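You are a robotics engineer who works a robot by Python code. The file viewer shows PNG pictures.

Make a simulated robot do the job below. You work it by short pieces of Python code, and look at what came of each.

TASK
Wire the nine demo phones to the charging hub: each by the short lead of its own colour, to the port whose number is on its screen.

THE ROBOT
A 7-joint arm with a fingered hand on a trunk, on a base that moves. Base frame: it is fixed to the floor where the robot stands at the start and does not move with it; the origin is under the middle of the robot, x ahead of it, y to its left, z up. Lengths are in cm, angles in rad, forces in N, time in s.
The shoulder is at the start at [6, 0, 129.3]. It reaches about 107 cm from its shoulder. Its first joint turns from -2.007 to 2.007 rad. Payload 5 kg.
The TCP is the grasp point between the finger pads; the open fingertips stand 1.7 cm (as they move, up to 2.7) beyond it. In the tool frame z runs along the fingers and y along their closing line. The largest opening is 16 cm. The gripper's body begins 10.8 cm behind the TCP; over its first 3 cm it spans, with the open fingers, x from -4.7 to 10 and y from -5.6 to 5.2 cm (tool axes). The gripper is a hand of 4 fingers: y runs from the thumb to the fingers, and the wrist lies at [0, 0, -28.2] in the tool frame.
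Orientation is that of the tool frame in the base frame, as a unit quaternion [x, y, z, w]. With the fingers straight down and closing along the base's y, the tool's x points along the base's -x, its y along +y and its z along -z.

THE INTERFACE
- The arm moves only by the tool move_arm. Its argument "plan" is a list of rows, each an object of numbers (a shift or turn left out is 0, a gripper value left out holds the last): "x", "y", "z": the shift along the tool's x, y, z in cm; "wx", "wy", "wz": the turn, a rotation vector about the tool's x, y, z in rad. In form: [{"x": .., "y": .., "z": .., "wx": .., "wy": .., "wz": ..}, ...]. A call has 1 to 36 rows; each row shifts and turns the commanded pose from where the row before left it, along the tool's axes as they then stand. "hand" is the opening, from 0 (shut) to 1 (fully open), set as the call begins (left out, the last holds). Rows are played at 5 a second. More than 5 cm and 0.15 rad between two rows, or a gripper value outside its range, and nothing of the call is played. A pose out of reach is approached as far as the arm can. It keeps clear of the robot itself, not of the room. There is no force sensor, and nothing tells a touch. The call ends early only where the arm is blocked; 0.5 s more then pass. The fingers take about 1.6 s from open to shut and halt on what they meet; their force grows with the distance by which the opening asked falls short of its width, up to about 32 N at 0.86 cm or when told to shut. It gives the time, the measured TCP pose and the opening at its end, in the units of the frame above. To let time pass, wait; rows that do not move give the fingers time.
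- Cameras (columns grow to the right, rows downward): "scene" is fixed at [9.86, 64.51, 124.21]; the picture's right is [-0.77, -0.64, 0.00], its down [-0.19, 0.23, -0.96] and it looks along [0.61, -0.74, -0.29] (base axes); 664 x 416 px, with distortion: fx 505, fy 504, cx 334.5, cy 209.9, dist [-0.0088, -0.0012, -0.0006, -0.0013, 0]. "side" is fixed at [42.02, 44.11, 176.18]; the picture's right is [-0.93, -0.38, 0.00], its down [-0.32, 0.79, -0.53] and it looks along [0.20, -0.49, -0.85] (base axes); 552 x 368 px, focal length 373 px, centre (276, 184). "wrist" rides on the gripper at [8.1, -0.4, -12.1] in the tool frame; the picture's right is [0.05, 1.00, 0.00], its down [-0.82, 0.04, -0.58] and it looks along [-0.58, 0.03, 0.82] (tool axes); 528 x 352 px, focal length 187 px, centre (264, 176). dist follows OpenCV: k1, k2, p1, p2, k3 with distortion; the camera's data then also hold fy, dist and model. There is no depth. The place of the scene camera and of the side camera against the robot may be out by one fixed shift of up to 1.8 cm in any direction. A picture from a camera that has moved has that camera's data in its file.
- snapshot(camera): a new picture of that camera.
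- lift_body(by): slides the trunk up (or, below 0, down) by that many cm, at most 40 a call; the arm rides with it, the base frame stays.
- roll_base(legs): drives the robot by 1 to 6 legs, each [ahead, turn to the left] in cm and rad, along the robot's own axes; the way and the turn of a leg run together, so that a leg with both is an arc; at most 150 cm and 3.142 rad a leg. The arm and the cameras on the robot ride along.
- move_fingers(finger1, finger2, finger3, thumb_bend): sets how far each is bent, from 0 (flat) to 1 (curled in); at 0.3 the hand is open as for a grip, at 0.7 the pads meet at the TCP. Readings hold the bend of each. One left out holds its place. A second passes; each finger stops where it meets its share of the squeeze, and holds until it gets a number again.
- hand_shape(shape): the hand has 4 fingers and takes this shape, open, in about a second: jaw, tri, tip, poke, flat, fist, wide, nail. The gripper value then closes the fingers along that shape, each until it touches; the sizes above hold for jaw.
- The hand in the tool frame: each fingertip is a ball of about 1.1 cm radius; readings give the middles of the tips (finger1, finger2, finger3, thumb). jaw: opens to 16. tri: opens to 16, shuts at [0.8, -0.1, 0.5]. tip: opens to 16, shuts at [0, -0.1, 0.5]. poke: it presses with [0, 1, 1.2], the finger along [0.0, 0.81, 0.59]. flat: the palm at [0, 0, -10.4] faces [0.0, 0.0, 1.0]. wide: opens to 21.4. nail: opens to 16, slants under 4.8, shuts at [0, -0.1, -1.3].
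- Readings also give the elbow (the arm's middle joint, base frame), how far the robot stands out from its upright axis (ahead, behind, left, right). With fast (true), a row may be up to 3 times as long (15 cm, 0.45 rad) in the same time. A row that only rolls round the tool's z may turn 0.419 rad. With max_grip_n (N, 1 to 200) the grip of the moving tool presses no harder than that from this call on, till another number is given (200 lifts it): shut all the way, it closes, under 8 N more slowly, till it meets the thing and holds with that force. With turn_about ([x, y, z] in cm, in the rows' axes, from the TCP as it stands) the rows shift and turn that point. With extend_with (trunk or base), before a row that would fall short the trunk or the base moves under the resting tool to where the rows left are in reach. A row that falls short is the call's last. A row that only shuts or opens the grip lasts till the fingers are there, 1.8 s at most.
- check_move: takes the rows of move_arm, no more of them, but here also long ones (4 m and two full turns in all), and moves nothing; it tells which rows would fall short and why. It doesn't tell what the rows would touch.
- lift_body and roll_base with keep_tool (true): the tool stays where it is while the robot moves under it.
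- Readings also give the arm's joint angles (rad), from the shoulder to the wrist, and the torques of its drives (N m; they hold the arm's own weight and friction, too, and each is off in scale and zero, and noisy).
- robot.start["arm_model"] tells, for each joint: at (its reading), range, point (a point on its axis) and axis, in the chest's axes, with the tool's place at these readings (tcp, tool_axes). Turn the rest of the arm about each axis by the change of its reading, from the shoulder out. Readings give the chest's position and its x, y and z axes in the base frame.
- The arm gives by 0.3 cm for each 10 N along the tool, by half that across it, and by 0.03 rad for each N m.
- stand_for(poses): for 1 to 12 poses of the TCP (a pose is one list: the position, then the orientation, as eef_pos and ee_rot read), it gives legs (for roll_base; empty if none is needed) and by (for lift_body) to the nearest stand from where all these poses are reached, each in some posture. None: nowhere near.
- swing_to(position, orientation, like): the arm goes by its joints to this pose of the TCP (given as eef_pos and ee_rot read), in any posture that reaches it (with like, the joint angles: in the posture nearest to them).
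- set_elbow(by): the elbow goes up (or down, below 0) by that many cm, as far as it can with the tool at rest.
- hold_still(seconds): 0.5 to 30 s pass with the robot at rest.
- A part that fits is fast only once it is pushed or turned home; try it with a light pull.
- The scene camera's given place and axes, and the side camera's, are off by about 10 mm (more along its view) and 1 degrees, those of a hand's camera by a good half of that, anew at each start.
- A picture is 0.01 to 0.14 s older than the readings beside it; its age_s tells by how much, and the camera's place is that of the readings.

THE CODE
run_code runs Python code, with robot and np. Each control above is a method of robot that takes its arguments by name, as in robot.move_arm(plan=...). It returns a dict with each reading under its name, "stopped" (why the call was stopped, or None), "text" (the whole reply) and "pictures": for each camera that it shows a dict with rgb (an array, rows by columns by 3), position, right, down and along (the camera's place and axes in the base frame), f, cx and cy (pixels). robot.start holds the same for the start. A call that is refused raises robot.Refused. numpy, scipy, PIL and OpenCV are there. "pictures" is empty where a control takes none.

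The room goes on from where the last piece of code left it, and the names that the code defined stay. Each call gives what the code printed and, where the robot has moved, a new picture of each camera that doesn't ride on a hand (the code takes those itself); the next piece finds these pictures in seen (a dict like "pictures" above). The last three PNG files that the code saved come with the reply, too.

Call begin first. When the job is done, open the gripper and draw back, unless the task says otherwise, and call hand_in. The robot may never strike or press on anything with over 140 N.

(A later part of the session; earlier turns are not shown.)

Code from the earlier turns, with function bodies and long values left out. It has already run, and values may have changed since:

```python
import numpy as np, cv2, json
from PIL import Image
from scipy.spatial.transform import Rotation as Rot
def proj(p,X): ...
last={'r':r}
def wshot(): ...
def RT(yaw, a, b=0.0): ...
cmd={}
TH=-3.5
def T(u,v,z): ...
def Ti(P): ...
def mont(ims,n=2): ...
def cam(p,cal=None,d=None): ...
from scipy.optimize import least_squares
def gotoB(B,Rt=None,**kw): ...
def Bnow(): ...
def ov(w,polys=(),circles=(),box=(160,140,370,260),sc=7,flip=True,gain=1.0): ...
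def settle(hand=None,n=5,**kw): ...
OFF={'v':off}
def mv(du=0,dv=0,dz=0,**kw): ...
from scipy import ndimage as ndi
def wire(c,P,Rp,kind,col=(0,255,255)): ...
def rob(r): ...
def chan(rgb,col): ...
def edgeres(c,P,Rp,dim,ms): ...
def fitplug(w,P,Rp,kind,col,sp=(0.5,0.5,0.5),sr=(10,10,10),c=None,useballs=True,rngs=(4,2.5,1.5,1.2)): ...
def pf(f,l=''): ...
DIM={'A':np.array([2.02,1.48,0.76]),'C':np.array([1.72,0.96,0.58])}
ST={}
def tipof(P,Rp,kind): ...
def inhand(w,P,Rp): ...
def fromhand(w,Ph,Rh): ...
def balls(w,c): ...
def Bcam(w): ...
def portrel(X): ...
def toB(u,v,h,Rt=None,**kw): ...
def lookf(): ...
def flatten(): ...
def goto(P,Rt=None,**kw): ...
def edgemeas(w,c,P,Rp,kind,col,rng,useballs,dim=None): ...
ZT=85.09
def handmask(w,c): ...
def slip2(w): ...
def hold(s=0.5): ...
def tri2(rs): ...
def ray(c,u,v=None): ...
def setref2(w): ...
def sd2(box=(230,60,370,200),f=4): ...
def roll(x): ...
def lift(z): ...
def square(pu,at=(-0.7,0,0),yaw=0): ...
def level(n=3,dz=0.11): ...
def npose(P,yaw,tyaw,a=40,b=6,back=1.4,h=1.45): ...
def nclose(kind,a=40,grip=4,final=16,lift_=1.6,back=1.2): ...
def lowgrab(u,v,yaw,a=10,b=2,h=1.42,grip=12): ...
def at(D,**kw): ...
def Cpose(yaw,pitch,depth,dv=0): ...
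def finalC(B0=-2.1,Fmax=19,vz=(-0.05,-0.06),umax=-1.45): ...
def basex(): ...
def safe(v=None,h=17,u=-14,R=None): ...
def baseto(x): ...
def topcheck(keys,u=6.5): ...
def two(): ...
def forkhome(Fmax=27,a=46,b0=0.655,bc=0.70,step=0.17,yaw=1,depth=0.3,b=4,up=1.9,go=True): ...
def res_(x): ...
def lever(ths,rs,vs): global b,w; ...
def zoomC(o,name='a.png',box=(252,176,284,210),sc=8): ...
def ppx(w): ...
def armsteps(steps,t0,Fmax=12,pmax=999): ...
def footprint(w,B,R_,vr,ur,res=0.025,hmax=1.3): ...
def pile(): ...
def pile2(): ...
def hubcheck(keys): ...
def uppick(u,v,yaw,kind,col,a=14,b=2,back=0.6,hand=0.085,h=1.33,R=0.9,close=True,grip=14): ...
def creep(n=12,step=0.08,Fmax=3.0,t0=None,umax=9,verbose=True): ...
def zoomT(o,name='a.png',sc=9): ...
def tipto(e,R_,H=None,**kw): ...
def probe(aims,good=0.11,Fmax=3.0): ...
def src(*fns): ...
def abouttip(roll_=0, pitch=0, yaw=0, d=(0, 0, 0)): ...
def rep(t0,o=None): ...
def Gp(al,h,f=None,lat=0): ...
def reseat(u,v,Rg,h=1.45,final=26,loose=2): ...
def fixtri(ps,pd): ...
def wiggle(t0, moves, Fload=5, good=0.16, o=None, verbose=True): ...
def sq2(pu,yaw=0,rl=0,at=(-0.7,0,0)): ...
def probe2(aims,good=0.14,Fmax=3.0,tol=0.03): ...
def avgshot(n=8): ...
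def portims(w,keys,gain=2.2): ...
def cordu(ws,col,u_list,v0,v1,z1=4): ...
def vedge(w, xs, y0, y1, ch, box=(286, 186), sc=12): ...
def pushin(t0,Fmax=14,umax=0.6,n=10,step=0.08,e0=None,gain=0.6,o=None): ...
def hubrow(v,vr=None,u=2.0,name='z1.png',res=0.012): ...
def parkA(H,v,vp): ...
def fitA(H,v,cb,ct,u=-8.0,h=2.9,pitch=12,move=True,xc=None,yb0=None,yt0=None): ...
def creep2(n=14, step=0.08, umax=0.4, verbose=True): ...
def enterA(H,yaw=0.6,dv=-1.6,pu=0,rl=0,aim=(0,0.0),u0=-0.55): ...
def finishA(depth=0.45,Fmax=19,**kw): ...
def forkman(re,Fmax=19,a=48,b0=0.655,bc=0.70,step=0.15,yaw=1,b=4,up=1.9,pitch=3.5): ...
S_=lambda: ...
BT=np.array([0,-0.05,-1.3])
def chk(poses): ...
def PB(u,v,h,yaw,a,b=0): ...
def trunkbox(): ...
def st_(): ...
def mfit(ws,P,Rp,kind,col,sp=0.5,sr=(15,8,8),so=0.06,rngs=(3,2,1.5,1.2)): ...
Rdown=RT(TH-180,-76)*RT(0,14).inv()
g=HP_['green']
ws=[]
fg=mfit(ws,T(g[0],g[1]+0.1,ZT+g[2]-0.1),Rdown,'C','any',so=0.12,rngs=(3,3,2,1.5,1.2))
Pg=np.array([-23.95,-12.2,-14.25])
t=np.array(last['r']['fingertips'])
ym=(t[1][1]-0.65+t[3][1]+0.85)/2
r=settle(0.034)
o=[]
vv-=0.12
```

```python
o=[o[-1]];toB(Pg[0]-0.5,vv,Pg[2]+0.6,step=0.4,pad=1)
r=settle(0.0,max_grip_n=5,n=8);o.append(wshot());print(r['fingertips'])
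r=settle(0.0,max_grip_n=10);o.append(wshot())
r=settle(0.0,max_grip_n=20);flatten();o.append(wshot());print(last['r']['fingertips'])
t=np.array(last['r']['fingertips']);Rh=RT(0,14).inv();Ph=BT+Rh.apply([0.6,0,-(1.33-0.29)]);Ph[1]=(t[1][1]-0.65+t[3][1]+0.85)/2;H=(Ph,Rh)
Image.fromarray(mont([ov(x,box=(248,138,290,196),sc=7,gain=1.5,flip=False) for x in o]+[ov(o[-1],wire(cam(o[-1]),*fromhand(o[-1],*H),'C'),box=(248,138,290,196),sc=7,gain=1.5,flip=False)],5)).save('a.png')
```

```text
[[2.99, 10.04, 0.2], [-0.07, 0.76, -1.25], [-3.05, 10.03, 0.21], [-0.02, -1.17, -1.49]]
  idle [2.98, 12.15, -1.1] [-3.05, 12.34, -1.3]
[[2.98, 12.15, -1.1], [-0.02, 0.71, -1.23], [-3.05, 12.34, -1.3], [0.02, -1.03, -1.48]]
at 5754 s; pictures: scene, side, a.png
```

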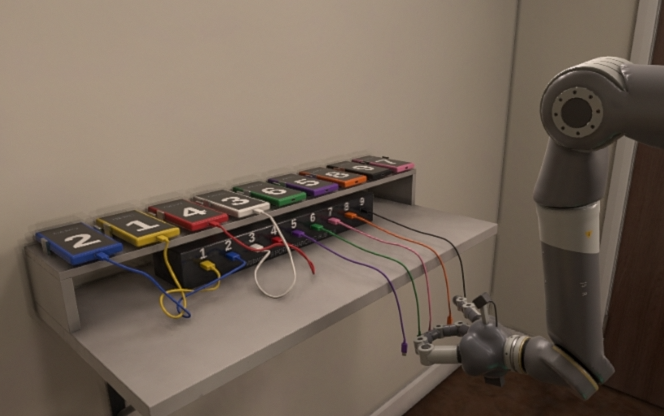

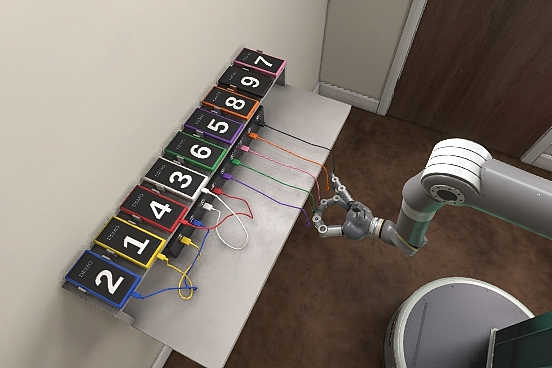

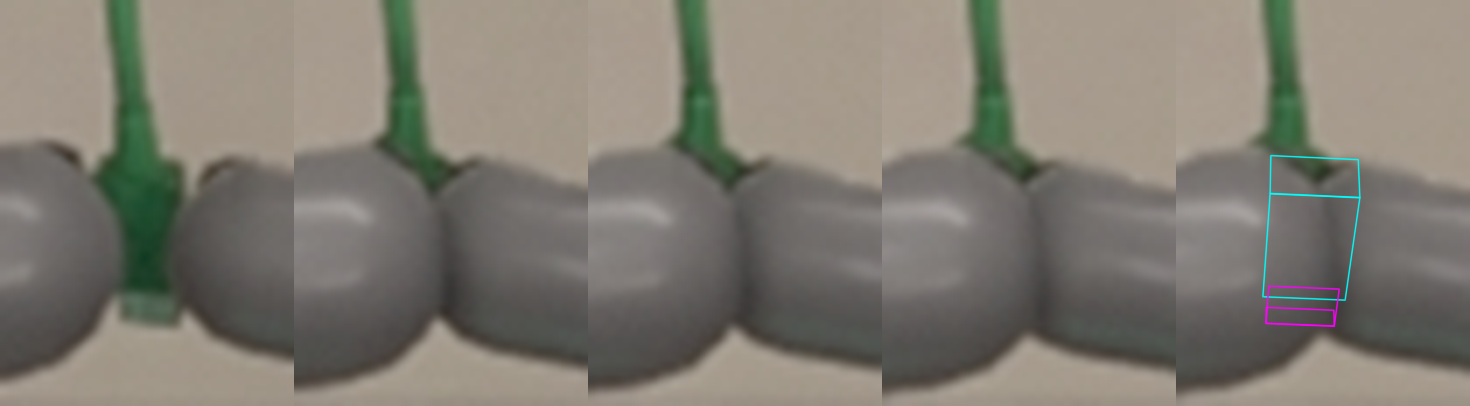

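```python
mv(-3.2,0,0,step=0.6);settle(0.10);flatten();hold(3)
ws=[];g=np.array([-24.15,-12.16,-14.15])
for dv,du,dz in[(4.5,-4.0,0),(-4.5,-4.0,0),(0,-4.0,-5),(0,-3.0,0.6)]:
    toB(g[0]+du,g[1]+dv,g[2]+dz,step=1.5,pad=1);hold();ws.append(avgshot(3))
fg=mfit(ws,*fg,'C','any',so=0.1,rngs=(3,3,2,1.5,1.2));print((Rdown.inv()*fg[1]).as_rotvec(degrees=True).round(1))
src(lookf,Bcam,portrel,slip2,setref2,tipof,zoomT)
```

```text
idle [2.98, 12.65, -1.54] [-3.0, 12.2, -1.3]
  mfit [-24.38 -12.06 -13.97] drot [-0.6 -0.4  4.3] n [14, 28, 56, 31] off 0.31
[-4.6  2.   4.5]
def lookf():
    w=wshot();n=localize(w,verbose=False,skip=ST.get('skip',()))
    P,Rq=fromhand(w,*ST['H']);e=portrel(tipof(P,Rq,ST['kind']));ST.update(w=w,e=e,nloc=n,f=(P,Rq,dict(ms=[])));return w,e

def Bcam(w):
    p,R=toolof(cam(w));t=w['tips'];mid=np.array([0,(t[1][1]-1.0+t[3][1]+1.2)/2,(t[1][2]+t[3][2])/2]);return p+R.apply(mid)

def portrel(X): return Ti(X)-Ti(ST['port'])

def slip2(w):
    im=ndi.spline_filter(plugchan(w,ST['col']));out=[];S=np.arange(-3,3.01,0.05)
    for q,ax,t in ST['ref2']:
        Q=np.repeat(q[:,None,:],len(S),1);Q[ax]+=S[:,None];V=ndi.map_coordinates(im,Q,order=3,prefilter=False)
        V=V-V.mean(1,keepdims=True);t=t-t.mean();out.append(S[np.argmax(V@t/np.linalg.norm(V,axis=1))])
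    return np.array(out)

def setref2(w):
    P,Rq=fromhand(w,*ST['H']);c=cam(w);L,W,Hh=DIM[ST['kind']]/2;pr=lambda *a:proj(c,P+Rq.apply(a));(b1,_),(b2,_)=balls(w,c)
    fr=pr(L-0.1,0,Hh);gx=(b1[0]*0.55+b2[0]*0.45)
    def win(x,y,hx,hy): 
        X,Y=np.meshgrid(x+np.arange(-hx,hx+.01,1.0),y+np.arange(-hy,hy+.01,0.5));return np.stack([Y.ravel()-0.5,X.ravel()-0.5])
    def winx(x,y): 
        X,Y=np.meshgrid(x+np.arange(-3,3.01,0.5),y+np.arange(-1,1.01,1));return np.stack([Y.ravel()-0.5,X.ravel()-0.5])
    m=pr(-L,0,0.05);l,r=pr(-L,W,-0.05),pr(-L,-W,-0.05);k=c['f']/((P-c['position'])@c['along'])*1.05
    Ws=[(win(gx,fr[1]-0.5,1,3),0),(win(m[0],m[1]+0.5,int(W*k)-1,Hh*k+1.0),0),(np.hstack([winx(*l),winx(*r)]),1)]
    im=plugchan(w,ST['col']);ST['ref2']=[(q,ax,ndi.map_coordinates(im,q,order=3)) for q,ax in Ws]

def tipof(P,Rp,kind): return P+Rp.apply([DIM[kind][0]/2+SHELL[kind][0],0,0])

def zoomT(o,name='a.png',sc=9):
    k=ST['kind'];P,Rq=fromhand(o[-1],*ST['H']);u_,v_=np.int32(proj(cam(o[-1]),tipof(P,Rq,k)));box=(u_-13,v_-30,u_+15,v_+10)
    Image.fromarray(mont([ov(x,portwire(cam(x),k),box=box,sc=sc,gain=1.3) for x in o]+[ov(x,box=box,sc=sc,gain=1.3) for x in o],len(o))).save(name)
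at 5773 s; pictures: scene, side, z1.png
```

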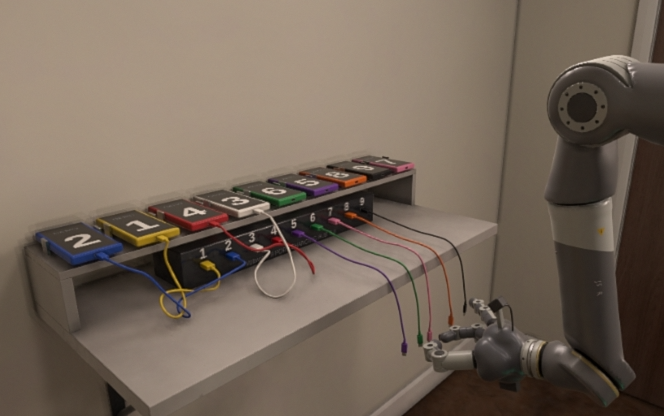

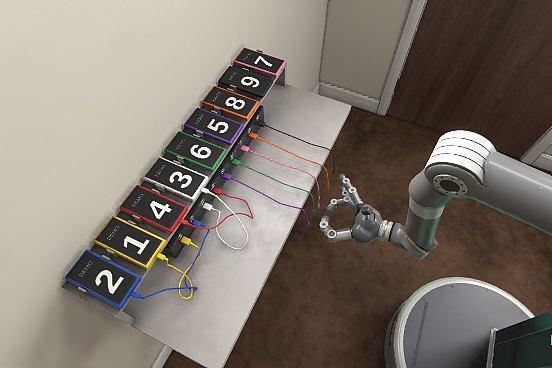

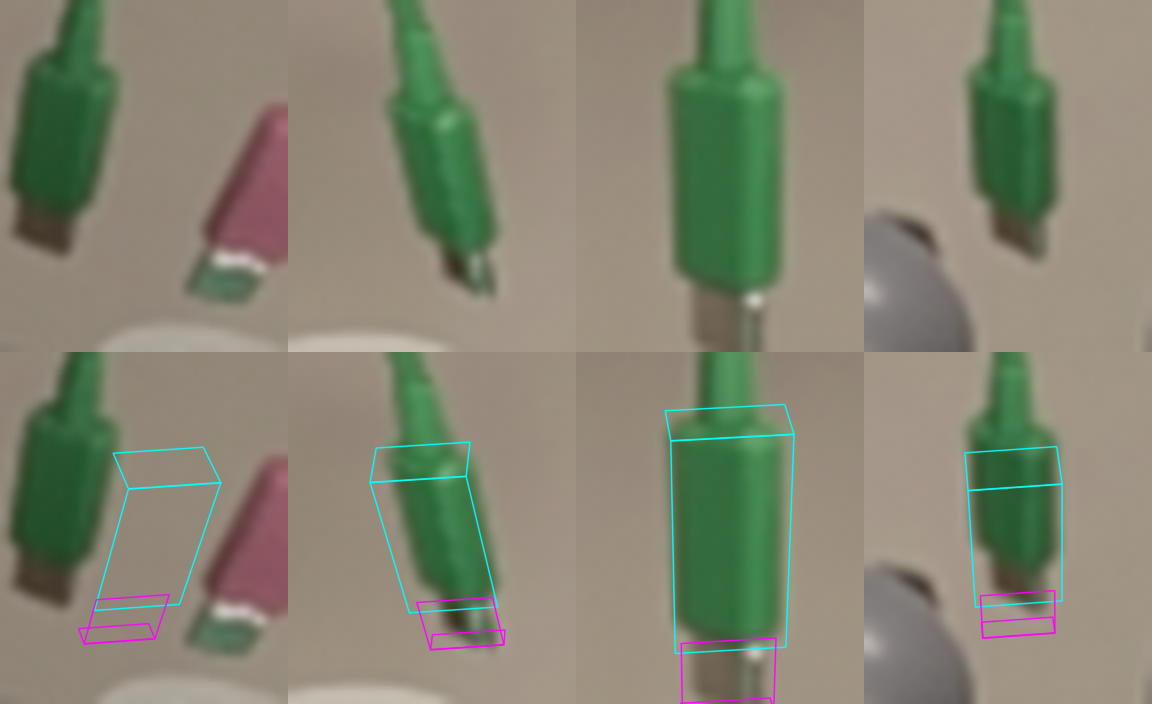

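```python
def blob(w,P,col,R=22):
    c=cam(w);ch=chan(w['rgb'],col);p=proj(c,P);k=c['f']/((P-c['position'])@c['along'])
    x0,y0=int(p[0]-R),int(p[1]-R);s=ch[y0:y0+2*R,x0:x0+2*R].copy();hm=handmask(w,c)[y0:y0+2*R,x0:x0+2*R]>0
    bg=np.median(s);top=np.percentile(s,98);m=np.clip((s-bg)/(top-bg)*1.6,0,1)
    if col=='black': m[hm if hm.mean()<0.5 else ~hm]=0
    g=ndi.gaussian_filter(m,(0.45*k,0.3*k));j,i=np.unravel_index(np.argmax(g),g.shape);return x0+i+0.5,y0+j+0.5
def mfit(ws,P,Rp,kind,col='any',sp=0.5,sr=(15,8,8),so=0.1,rngs=(3,2,1.5,1.2),show=True):
    n=len(ws);sig=np.concatenate([[sp]*3,np.radians(sr),[so]*(3*n)]);x=np.zeros(len(sig));cs=[cam(w) for w in ws]
    get=lambda x,k=None:(P+x[:3]+(0 if k is None else x[6+3*k:9+3*k]),Rp*Rot.from_rotvec(x[3:6]))
    for rng in rngs:
        M=[edgemeas(w,c,*get(x,k),kind,col,rng,True) for k,(w,c) in enumerate(zip(ws,cs))]
        f=lambda y:np.concatenate([rob(edgeres(c,*get(y*sig,k),DIM[kind],m)/0.3)*0.5 for k,(c,m) in enumerate(zip(cs,M)) if len(m)>3]+[y])
        s=least_squares(f,x/sig,max_nfev=8);x=s.x*sig
    N=sum(len(m) for m in M);Rr=Rdown.inv()*get(x)[1]
    print('  mfit',(Ti(get(x)[0])-[0,0,ZT]).round(2),'twist,pitch,yaw',Rr.as_euler('xyz',degrees=True).round(1),'n',[len(m) for m in M],'off',np.abs(x[6:]).max().round(2),'cost %.3f'%(s.cost/max(N,1)))
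    ims=[]
    for k,(w,c) in enumerate(zip(ws,cs)):
        p=np.int32(proj(c,get(x,k)[0]));b=(p[0]-18,p[1]-24,p[0]+18,p[1]+26);ims.append(np.vstack([ov(w,box=b,sc=7,gain=1.3,flip=False),ov(w,wire(c,*get(x,k),kind),box=b,sc=7,gain=1.3,flip=False)]))
    if show: Image.fromarray(np.hstack(ims)).save('z1.png')
    return get(x)
P0=T(g[0],g[1],ZT+g[2]);bl=[blob(w,P0,'green') for w in ws];q=tri2([ray(cam(w),*b) for w,b in zip(ws,bl)]);print(bl,q)
for tw in(-55,55):
    fg=mfit(ws,T(q[0],q[1],ZT+q[2]),Rdown*Rot.from_euler('x',tw,degrees=True),'C')
```

```text
[(np.float64(315.5), np.float64(134.5)), (np.float64(217.5), np.float64(130.5)), (np.float64(270.5), np.float64(77.5)), (np.float64(262.5), np.float64(142.5))] [-22.95 -11.91 -14.19]
  mfit [-22.92 -11.89 -14.69] twist,pitch,yaw [-16.7  -7.2   4.6] n [39, 31, 52, 31] off 0.07 cost 0.132
  mfit [-23.26 -11.88 -14.46] twist,pitch,yaw [45.3 -6.7  5. ] n [39, 38, 56, 36] off 0.1 cost 0.062
at 5773 s; pictures: z1.png
```

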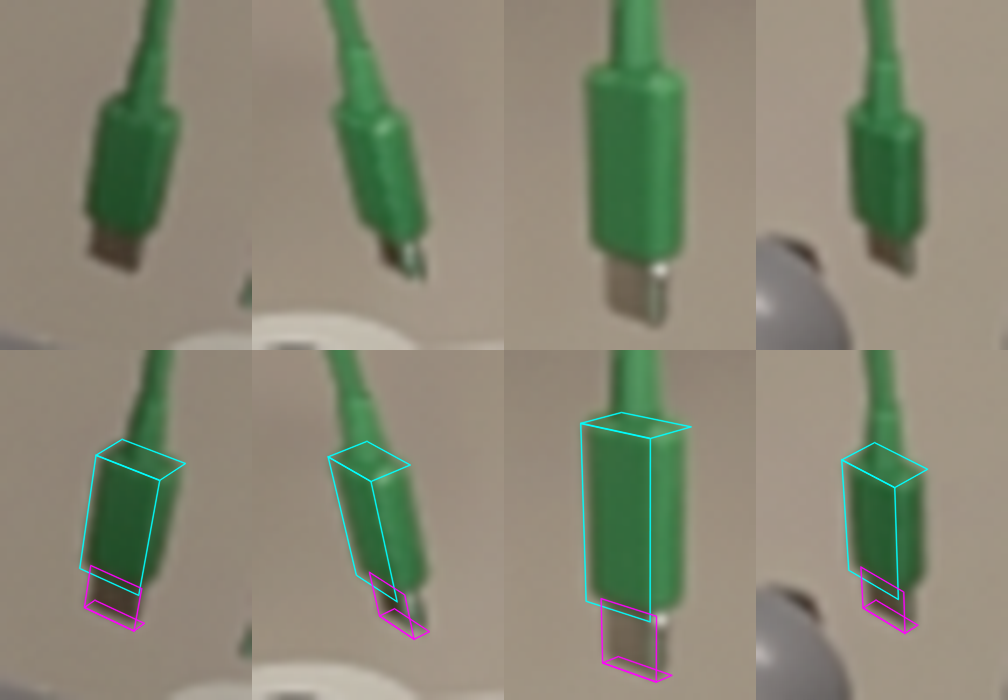

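```python
def airhover(fg,d=3.0,back=0.55,a=24,b=5,pre=True):
    P,Rp=fg;R_=Rp*RT(0,a,b);Bt=P+Rp.apply([-back,0,d])
    if pre:
        b_=Ti(Bnow());mv(min(0,-29-b_[0]),0,0,step=1.5);gotoB(P+Rp.apply([-back,0,6]),R_,step=1.5,rstep=0.12)
    gotoB(Bt-OFF['v'],R_,step=0.8,pad=1);hold();w=wshot();OFF['v']=OFF['v']+Bcam(w)-Bt;gotoB(Bt-OFF['v'],R_,step=0.8,pad=1);hold();w=avgshot(3)
    print('  B in plug frame',Rp.inv().apply(Bcam(w)-P).round(2),last['r']['joint angles']);return w
settle(0.10);flatten()
w=airhover(fg)
fg2=mfit([w],*fg,'C',sp=0.1,sr=(6,3,3),so=0.2)
```

```text
idle [2.99, 12.55, -1.53] [-3.0, 12.2, -1.3]
  B in plug frame [-0.43 -0.06  3.  ] [-0.003, 1.374, 0.3, 1.585, 1.611, -1.583, 1.564]
  mfit [-23.22 -11.87 -14.44] twist,pitch,yaw [40.2 -5.2  4.4] n [38] off 0.16 cost 0.136
at 5785 s; pictures: scene, side, z1.png
```

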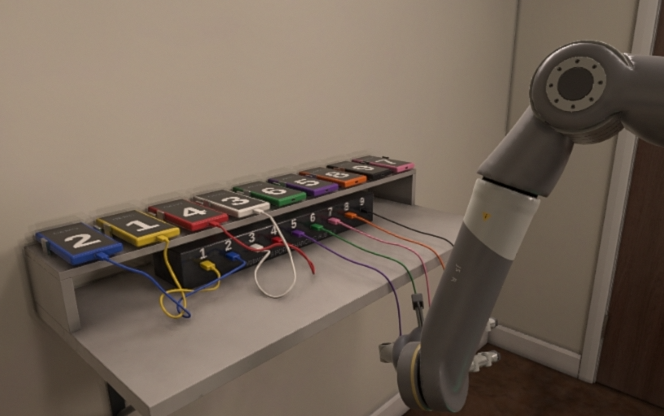

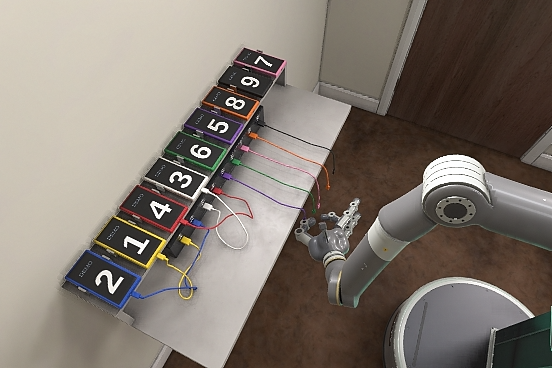

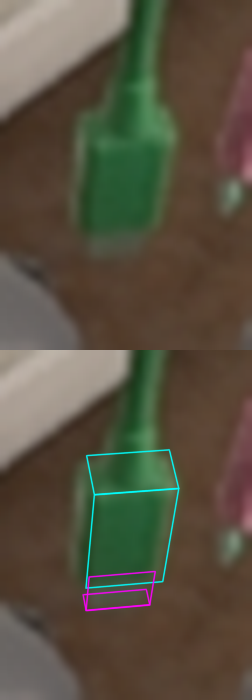

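```python
hold(4);o=[]
for i in range(3): o.append(wshot());hold()
Image.fromarray(mont([ov(x,wire(cam(x),*fg,'C'),box=(214,100,314,200),sc=5,gain=1.3,flip=False) for x in o],3)).save('a.png')
w=avgshot(3);fg2=mfit([w],*fg,'C',sp=0.1,sr=(6,3,3),so=0.2)
```

```text
mfit [-23.22 -11.87 -14.44] twist,pitch,yaw [41.  -5.6  4. ] n [39] off 0.17 cost 0.108
at 5790 s; pictures: scene, side, a.png, z1.png
```

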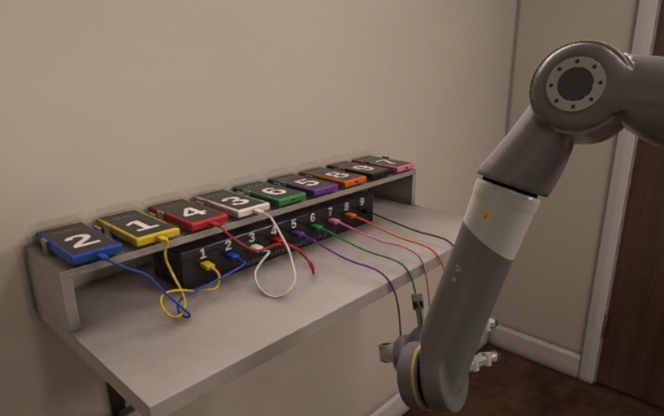

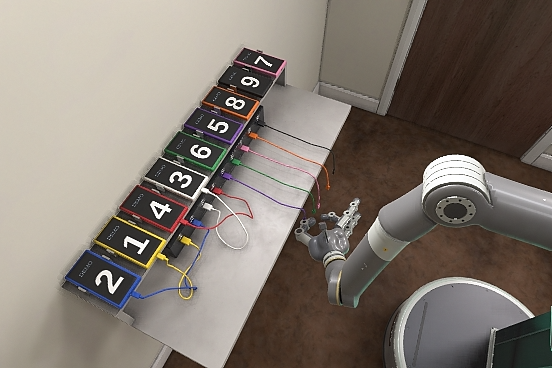

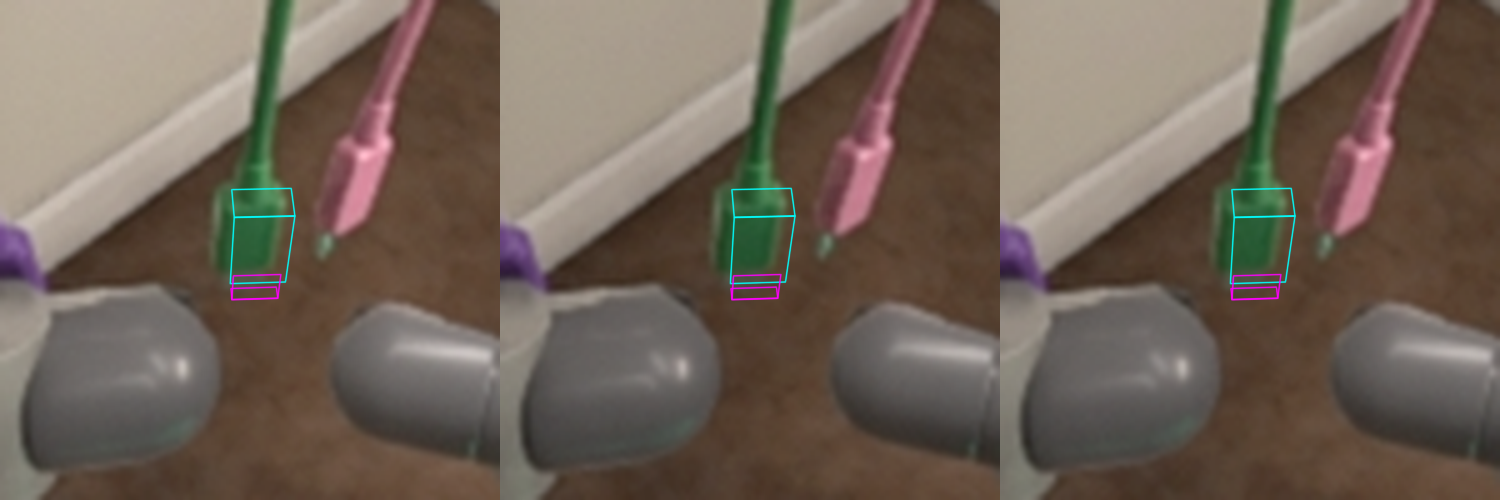

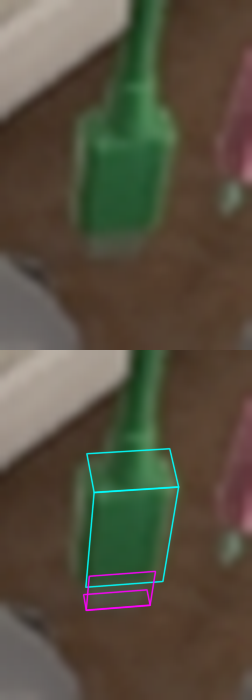

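```python
def airviews(fg,col,offs,back=0.55,**kw):
    P,Rp=fg;ws=[]
    for o_ in offs: gotoB(P+Rp.apply(o_)-OFF['v'],step=1.5,pad=1);hold();ws.append(avgshot(3))
    bl=[blob(w,P,col) for w in ws];q=tri2([ray(cam(w),*b) for w,b in zip(ws,bl)]);print('  blob',q.round(2))
    return ws,q
ws,q=airviews(fg,'green',[(-0.55,0,3),(0,5.5,4),(0,-2.5,6),(5,0,4.5)])
fg=mfit(ws,T(q[0],q[1],ZT+q[2]-0.25),fg2[1],'C',sr=(10,5,5),rngs=(3,3,2,1.5,1.2))
```

```text
blob [-22.97 -12.03 -14.36]
  mfit [-23.08 -11.82 -14.44] twist,pitch,yaw [42.7 -6.1  4.2] n [38, 43, 38, 66] off 0.1 cost 0.145
at 5797 s; pictures: scene, side, z1.png
```

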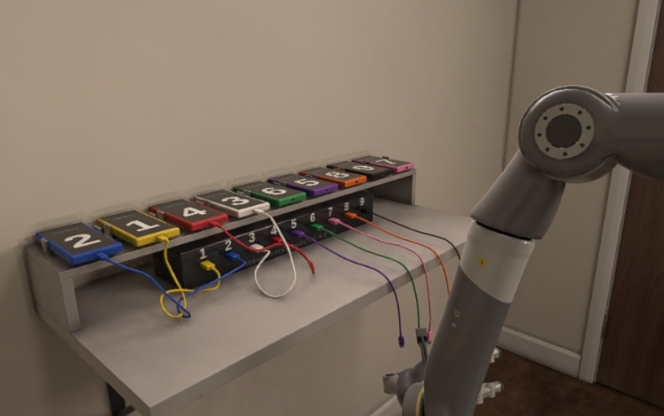

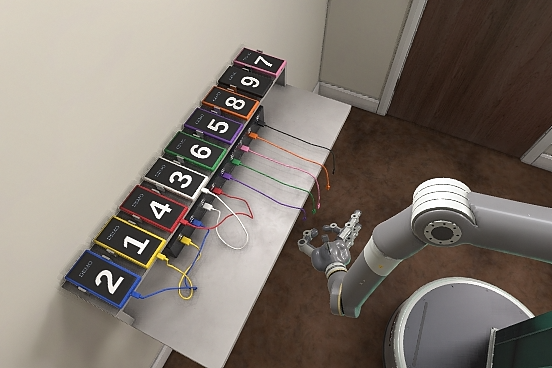

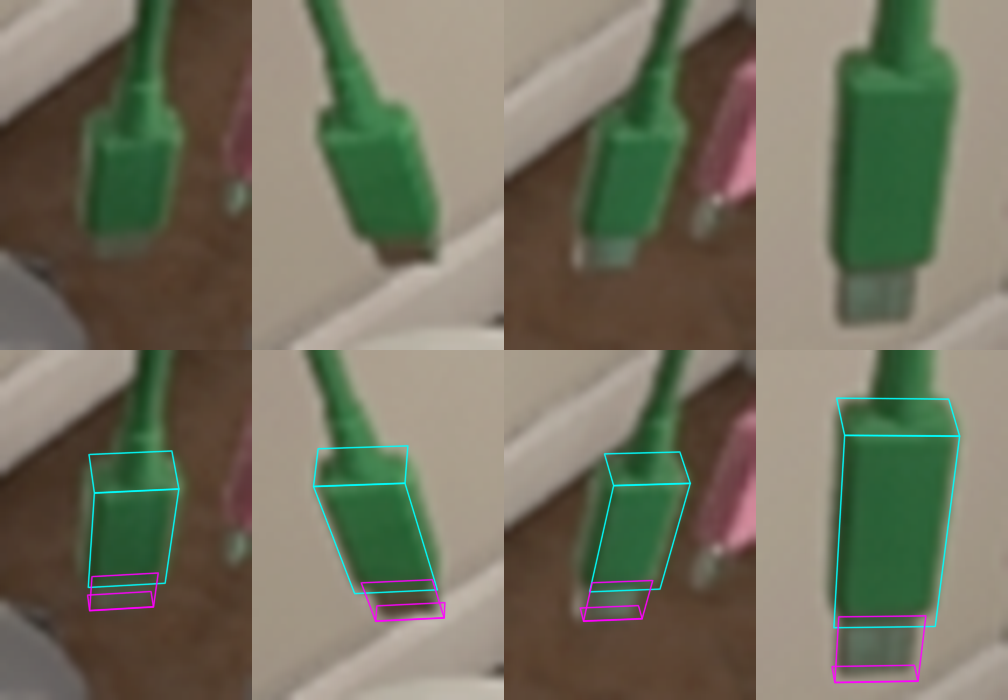

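```python
def airin(fg,back=0.55,ds=(1.5,0.0),dy=0):
    P,Rp=fg;o=[]
    for d in ds:
        Bt=P+Rp.apply([-back,dy,d]);gotoB(Bt-OFF['v'],step=0.6,pad=1);hold();w=wshot();OFF['v']=OFF['v']+0.8*(Bcam(w)-Bt);gotoB(Bt-OFF['v'],step=0.6,pad=1);hold();w=wshot();o.append(w);print('  B',Rp.inv().apply(Bcam(w)-P).round(2))
    Image.fromarray(mont([ov(x,wire(cam(x),*fg,'C'),box=(240,135,296,205),sc=7,gain=1.4,flip=False) for x in o],len(o))).save('a.png');return o
settle(0.085);flatten()
w=airhover(fg,pre=False);o=airin(fg)
```

```text
idle [2.96, 12.71, -1.77] [-3.08, 12.28, -1.37]
  B in plug frame [-0.37  0.13  2.84] [-0.012, 1.349, 0.264, 1.632, 1.546, -1.522, 1.581]
  B [-0.58  0.12  1.46]
  B [-0.6   0.11 -0.04]
at 5813 s; pictures: scene, side, a.png
```

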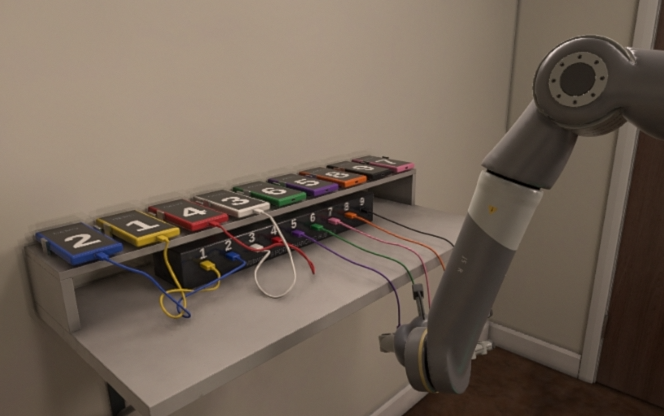

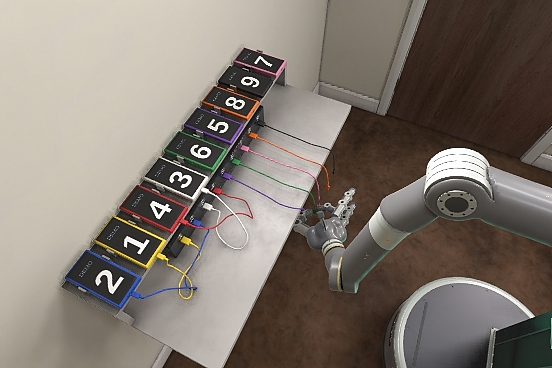

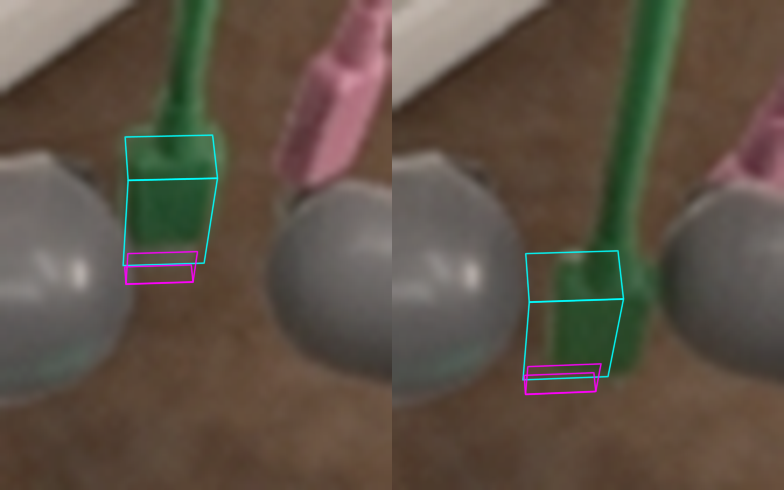

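```python
o=[]
for i in range(3): hold(1);o.append(wshot())
Image.fromarray(mont([ov(x,wire(cam(x),*fg,'C'),box=(240,135,296,205),sc=7,gain=1.4,flip=False) for x in o],len(o))).save('a.png')
Image.fromarray(cv2.resize(o[-1]['rgb'],None,fx=2,fy=2,interpolation=cv2.INTER_CUBIC)).save('z1.png');Image.fromarray(sd2((270,170,370,270),7)).save('z2.png')
```

```text
at 5816 s; pictures: scene, side, a.png, z1.png, z2.png
```

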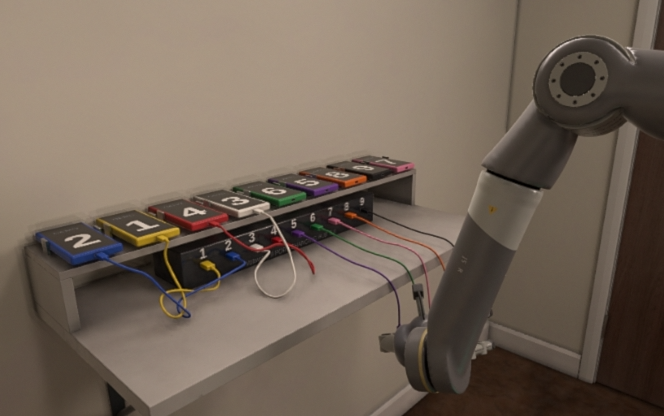

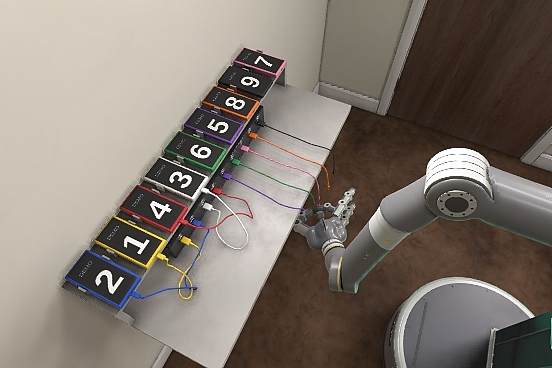

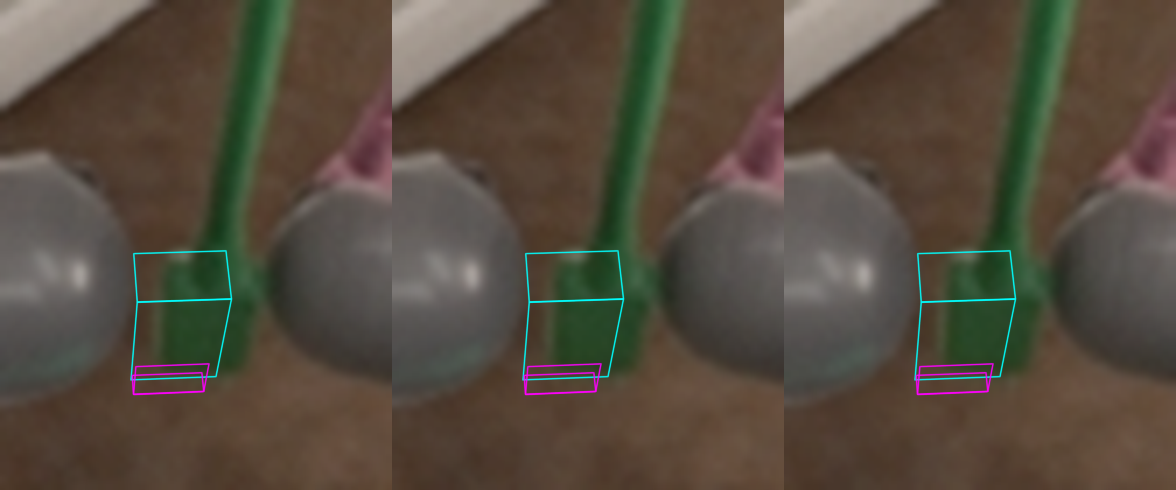

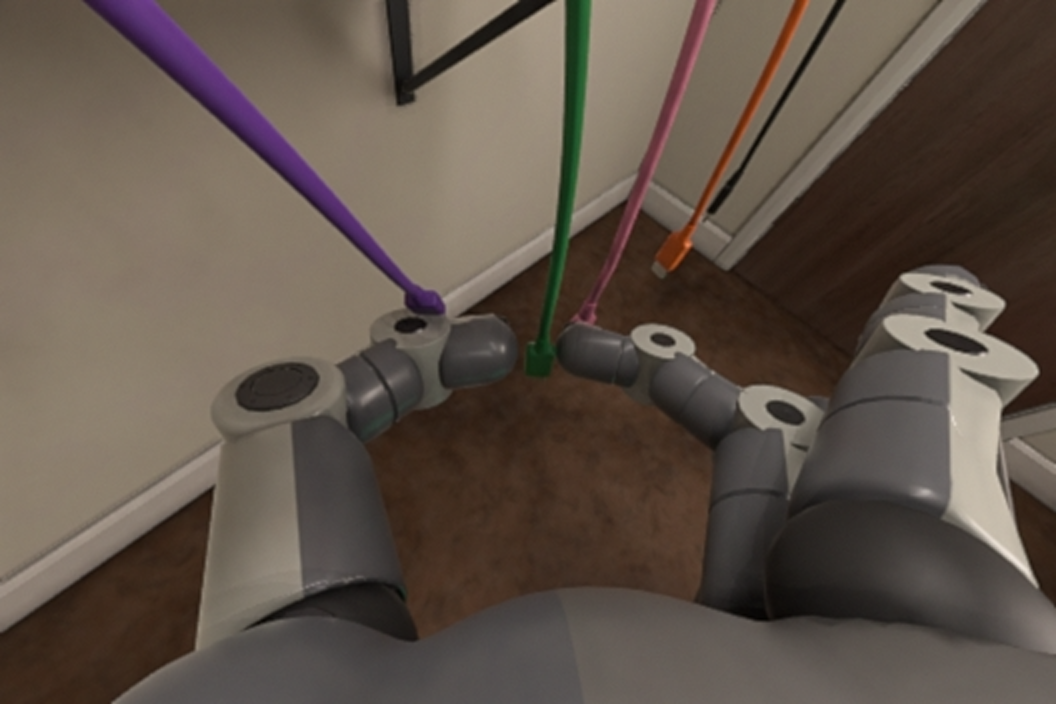

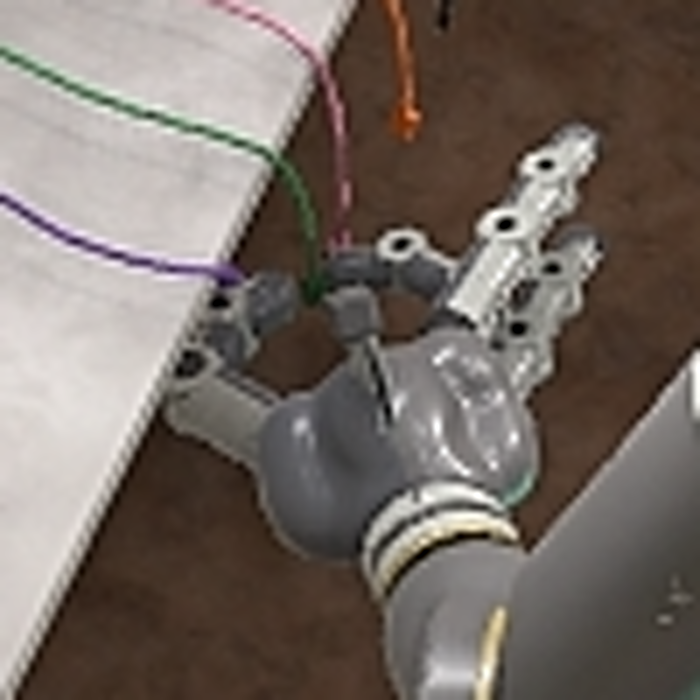

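```python
w=avgshot(4);c=cam(w);P,Rp=fg
f=fitplug(w,P+Rp.apply([0,0.3,0]),Rp,'C','any',sp=(0.02,0.2,0.2),sr=(8,2,3),rngs=(2.5,2,1.5,1.2));pf(f,'in')
print(f[1].inv().apply(Bcam(w)-f[0]).round(2),balls(w,c),w['tips'])
cs=[(b[0],b[1],(255,255,0)) for b in balls(w,c)]
Image.fromarray(mont([ov(w,box=(240,150,296,205),sc=10,gain=1.6,flip=False),ov(w,wire(c,f[0],f[1],'C'),cs,box=(240,150,296,205),sc=10,gain=1.6,flip=False)],2)).save('a.png');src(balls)
```

```text
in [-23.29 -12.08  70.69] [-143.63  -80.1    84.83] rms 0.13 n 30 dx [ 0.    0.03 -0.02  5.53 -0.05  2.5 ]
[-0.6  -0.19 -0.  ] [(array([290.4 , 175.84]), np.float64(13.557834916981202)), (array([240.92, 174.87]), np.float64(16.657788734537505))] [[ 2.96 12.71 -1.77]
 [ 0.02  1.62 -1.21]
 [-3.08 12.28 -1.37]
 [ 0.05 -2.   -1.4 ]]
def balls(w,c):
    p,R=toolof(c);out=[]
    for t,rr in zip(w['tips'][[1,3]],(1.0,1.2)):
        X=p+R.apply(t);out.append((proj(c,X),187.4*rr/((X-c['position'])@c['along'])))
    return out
at 5816 s; pictures: a.png
```

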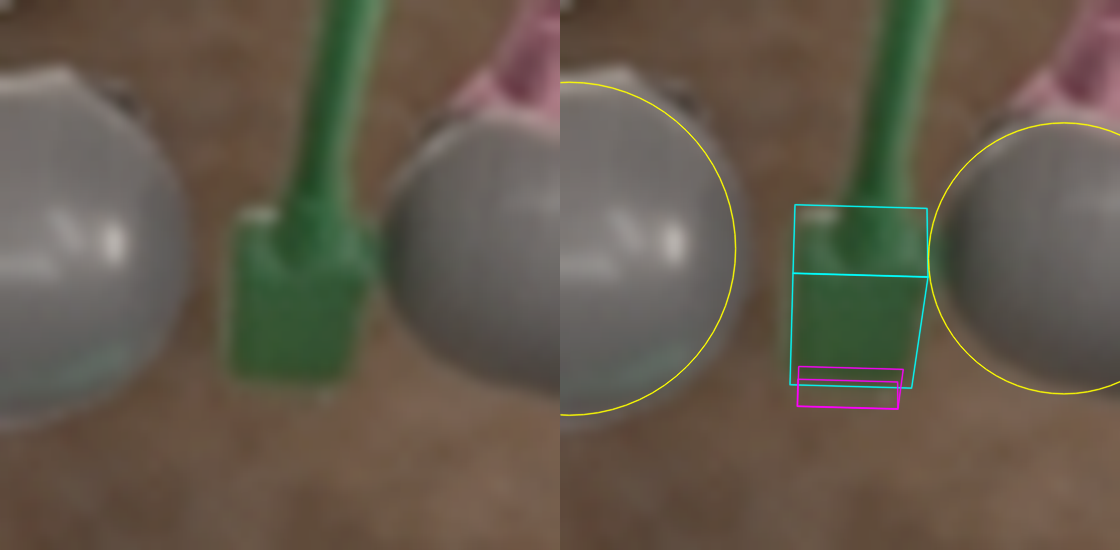

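```python
goto(cmd['P']+f[1].apply([0.03,0.14,0]),check=False,pad=1);hold();o=[avgshot(2)]
r=settle(0.0,max_grip_n=3,n=10);o.append(avgshot(2));print(r['fingertips'])
r=settle(0.0,max_grip_n=10);o.append(avgshot(2))
r=settle(0.0,max_grip_n=25);flatten();o.append(avgshot(2));print(last['r']['fingertips'])
Image.fromarray(mont([ov(x,box=(248,155,288,200),sc=9,gain=1.6,flip=False) for x in o],4)).save('a.png')
```

```text
[[3.03, 10.94, -0.43], [0.0, 1.36, -1.16], [-3.03, 11.11, -0.41], [-0.08, -1.63, -1.4]]
  idle [3.03, 12.62, -1.7] [-3.05, 12.67, -1.66]
[[3.03, 12.62, -1.7], [-0.05, 1.18, -1.16], [-3.05, 12.67, -1.66], [-0.02, -1.46, -1.45]]
at 5827 s; pictures: scene, side, a.png
```

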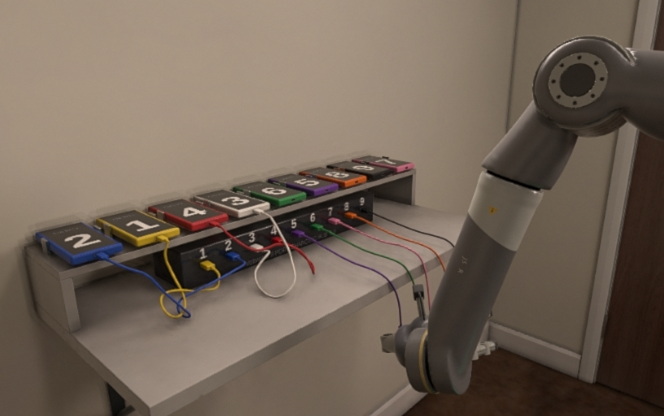

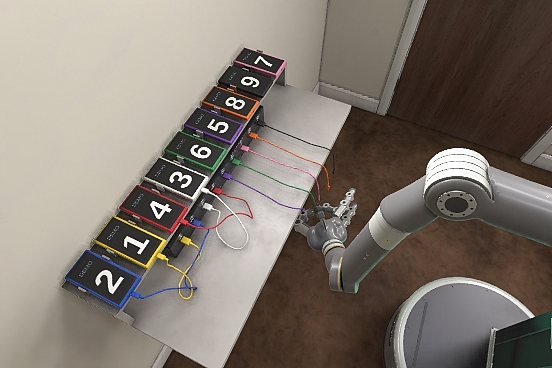

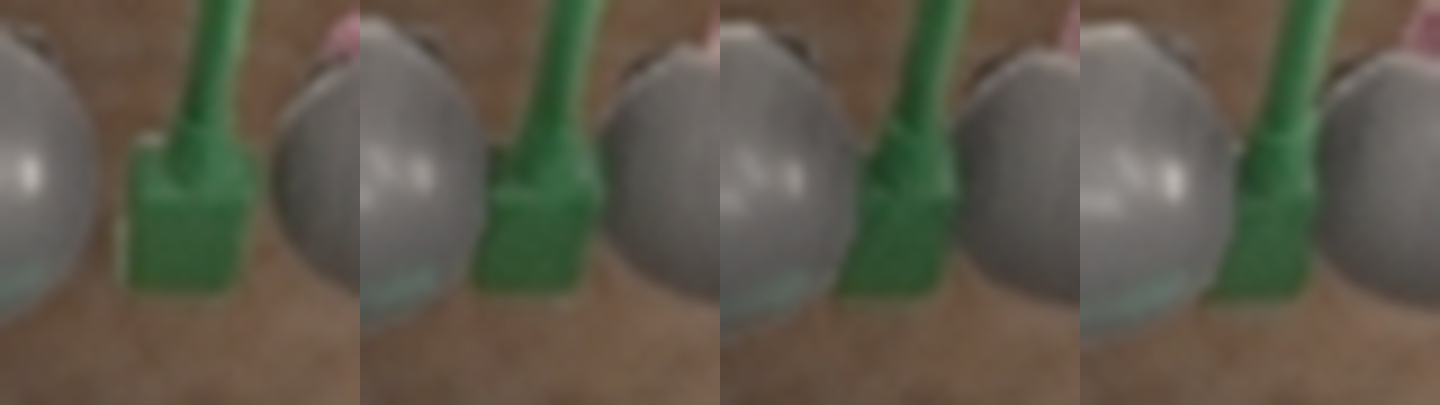

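```python
w=avgshot(3);Hg0=inhand(w,f[0],f[1]);Hg0[0][1]=(w['tips'][1][1]-1.0+w['tips'][3][1]+1.2)/2;print(Hg0[0].round(2),(RT(0,24,5)*Hg0[1]).as_euler('xyz',degrees=True).round(1));ST['H']=Hg0;W0=w
goto(cmd['P']+f[1].apply([-1.5,0,3.0]),step=1,pad=0);st_()
r=chk([PB(-28,-10,-9,-190,-62),PB(-29,-10,-5,-180,-45),PB(-29,-10,1,-180,-20),PB(-28,-10,7,-170,20)])
for q in [(-28,-10,-9,-190,-62),(-29,-10,-5,-180,-45)]:
    toB(*q[:3],RT(TH+q[3],q[4]),step=1.2,rstep=0.08);st_()
Image.fromarray(cv2.resize(wshot()['rgb'],None,fx=2,fy=2,interpolation=cv2.INTER_CUBIC)).save('a.png')
```

```text
[-0.45 -0.04 -1.07] [ 5.4 -0.2  2.4]
   [-24.9  -9.8  72.8] [-0.021, 1.314, 0.26, 1.648, 1.564, -1.51, 1.564] [26.32, 1.73, 120.94] 114.67
every row is in reach
fingertips at the last pose, as now bent (base frame): [[52.0, -20.3, 91.3], [47.8, -9.4, 91.9], [46.4, -21.0, 93.3], [47.5, -6.6, 92.2]]
   [-28.   -9.9  76.2] [0.206, 1.114, 0.131, 2.124, 0.532, -1.403, 1.854] [23.75, -7.34, 127.92] 114.48
   [-29.1 -10.   80. ] [0.232, 0.853, 0.068, 2.169, 0.108, -0.768, 1.71] [18.64, -7.32, 137.66] 115.11
at 5832 s; pictures: scene, side, a.png
```

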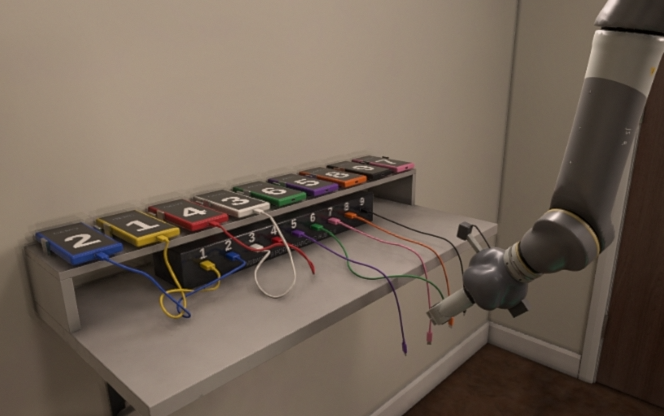

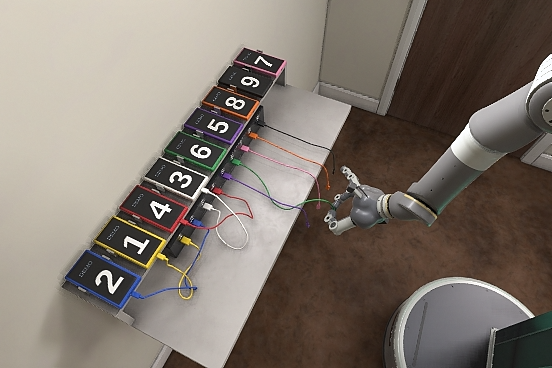

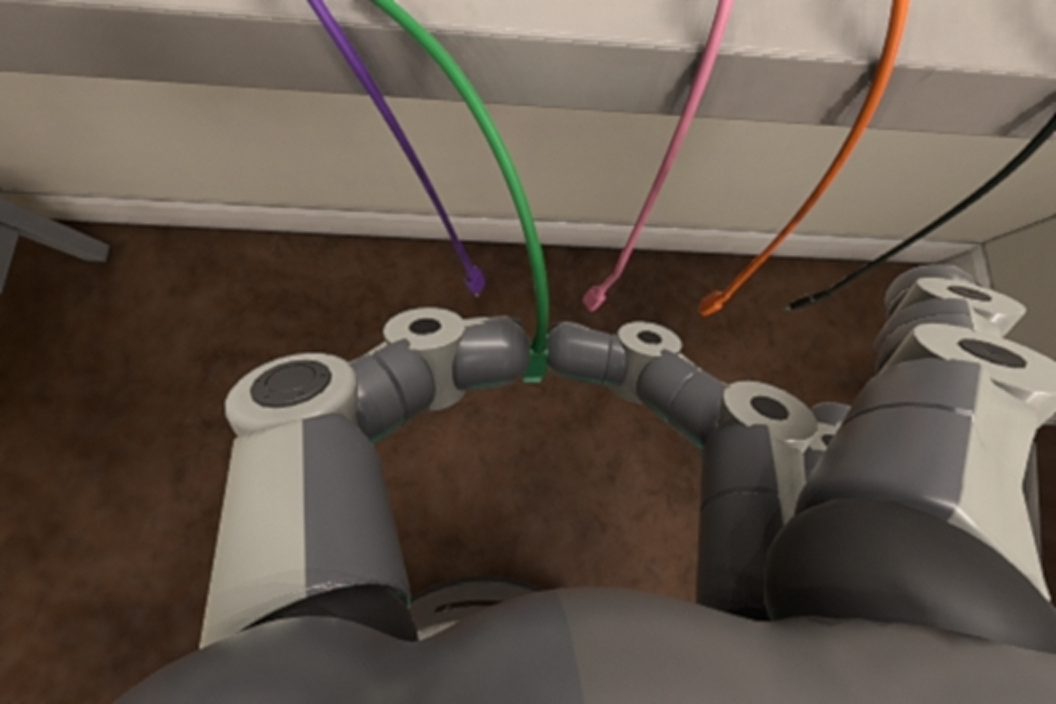

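```python
for q in [(-29,-9,1,-180,-20),(-27,-8,8,-170,14),(-24,-7,11,-130,20)]:
    toB(*q[:3],RT(TH+q[3],q[4],3),step=1.2,rstep=0.08);st_()
Image.fromarray(cv2.resize(wshot()['rgb'],None,fx=2,fy=2,interpolation=cv2.INTER_CUBIC)).save('a.png')
```

```text
[-29.1  -9.1  86.2] [0.052, 0.677, -0.058, 1.953, -0.038, 0.182, 1.473] [15.25, -1.53, 143.67] 115.96
   [-27.2  -7.9  93.2] [-0.009, 0.88, -0.099, 1.281, -0.435, 1.436, 0.993] [20.17, -0.4, 137.55] 115.96
   [-24.1  -7.1  96.3] [-0.056, 0.902, -0.033, 1.168, -0.716, 1.539, 0.445] [20.57, 1.61, 136.78] 115.98
at 5839 s; pictures: scene, side, a.png
```

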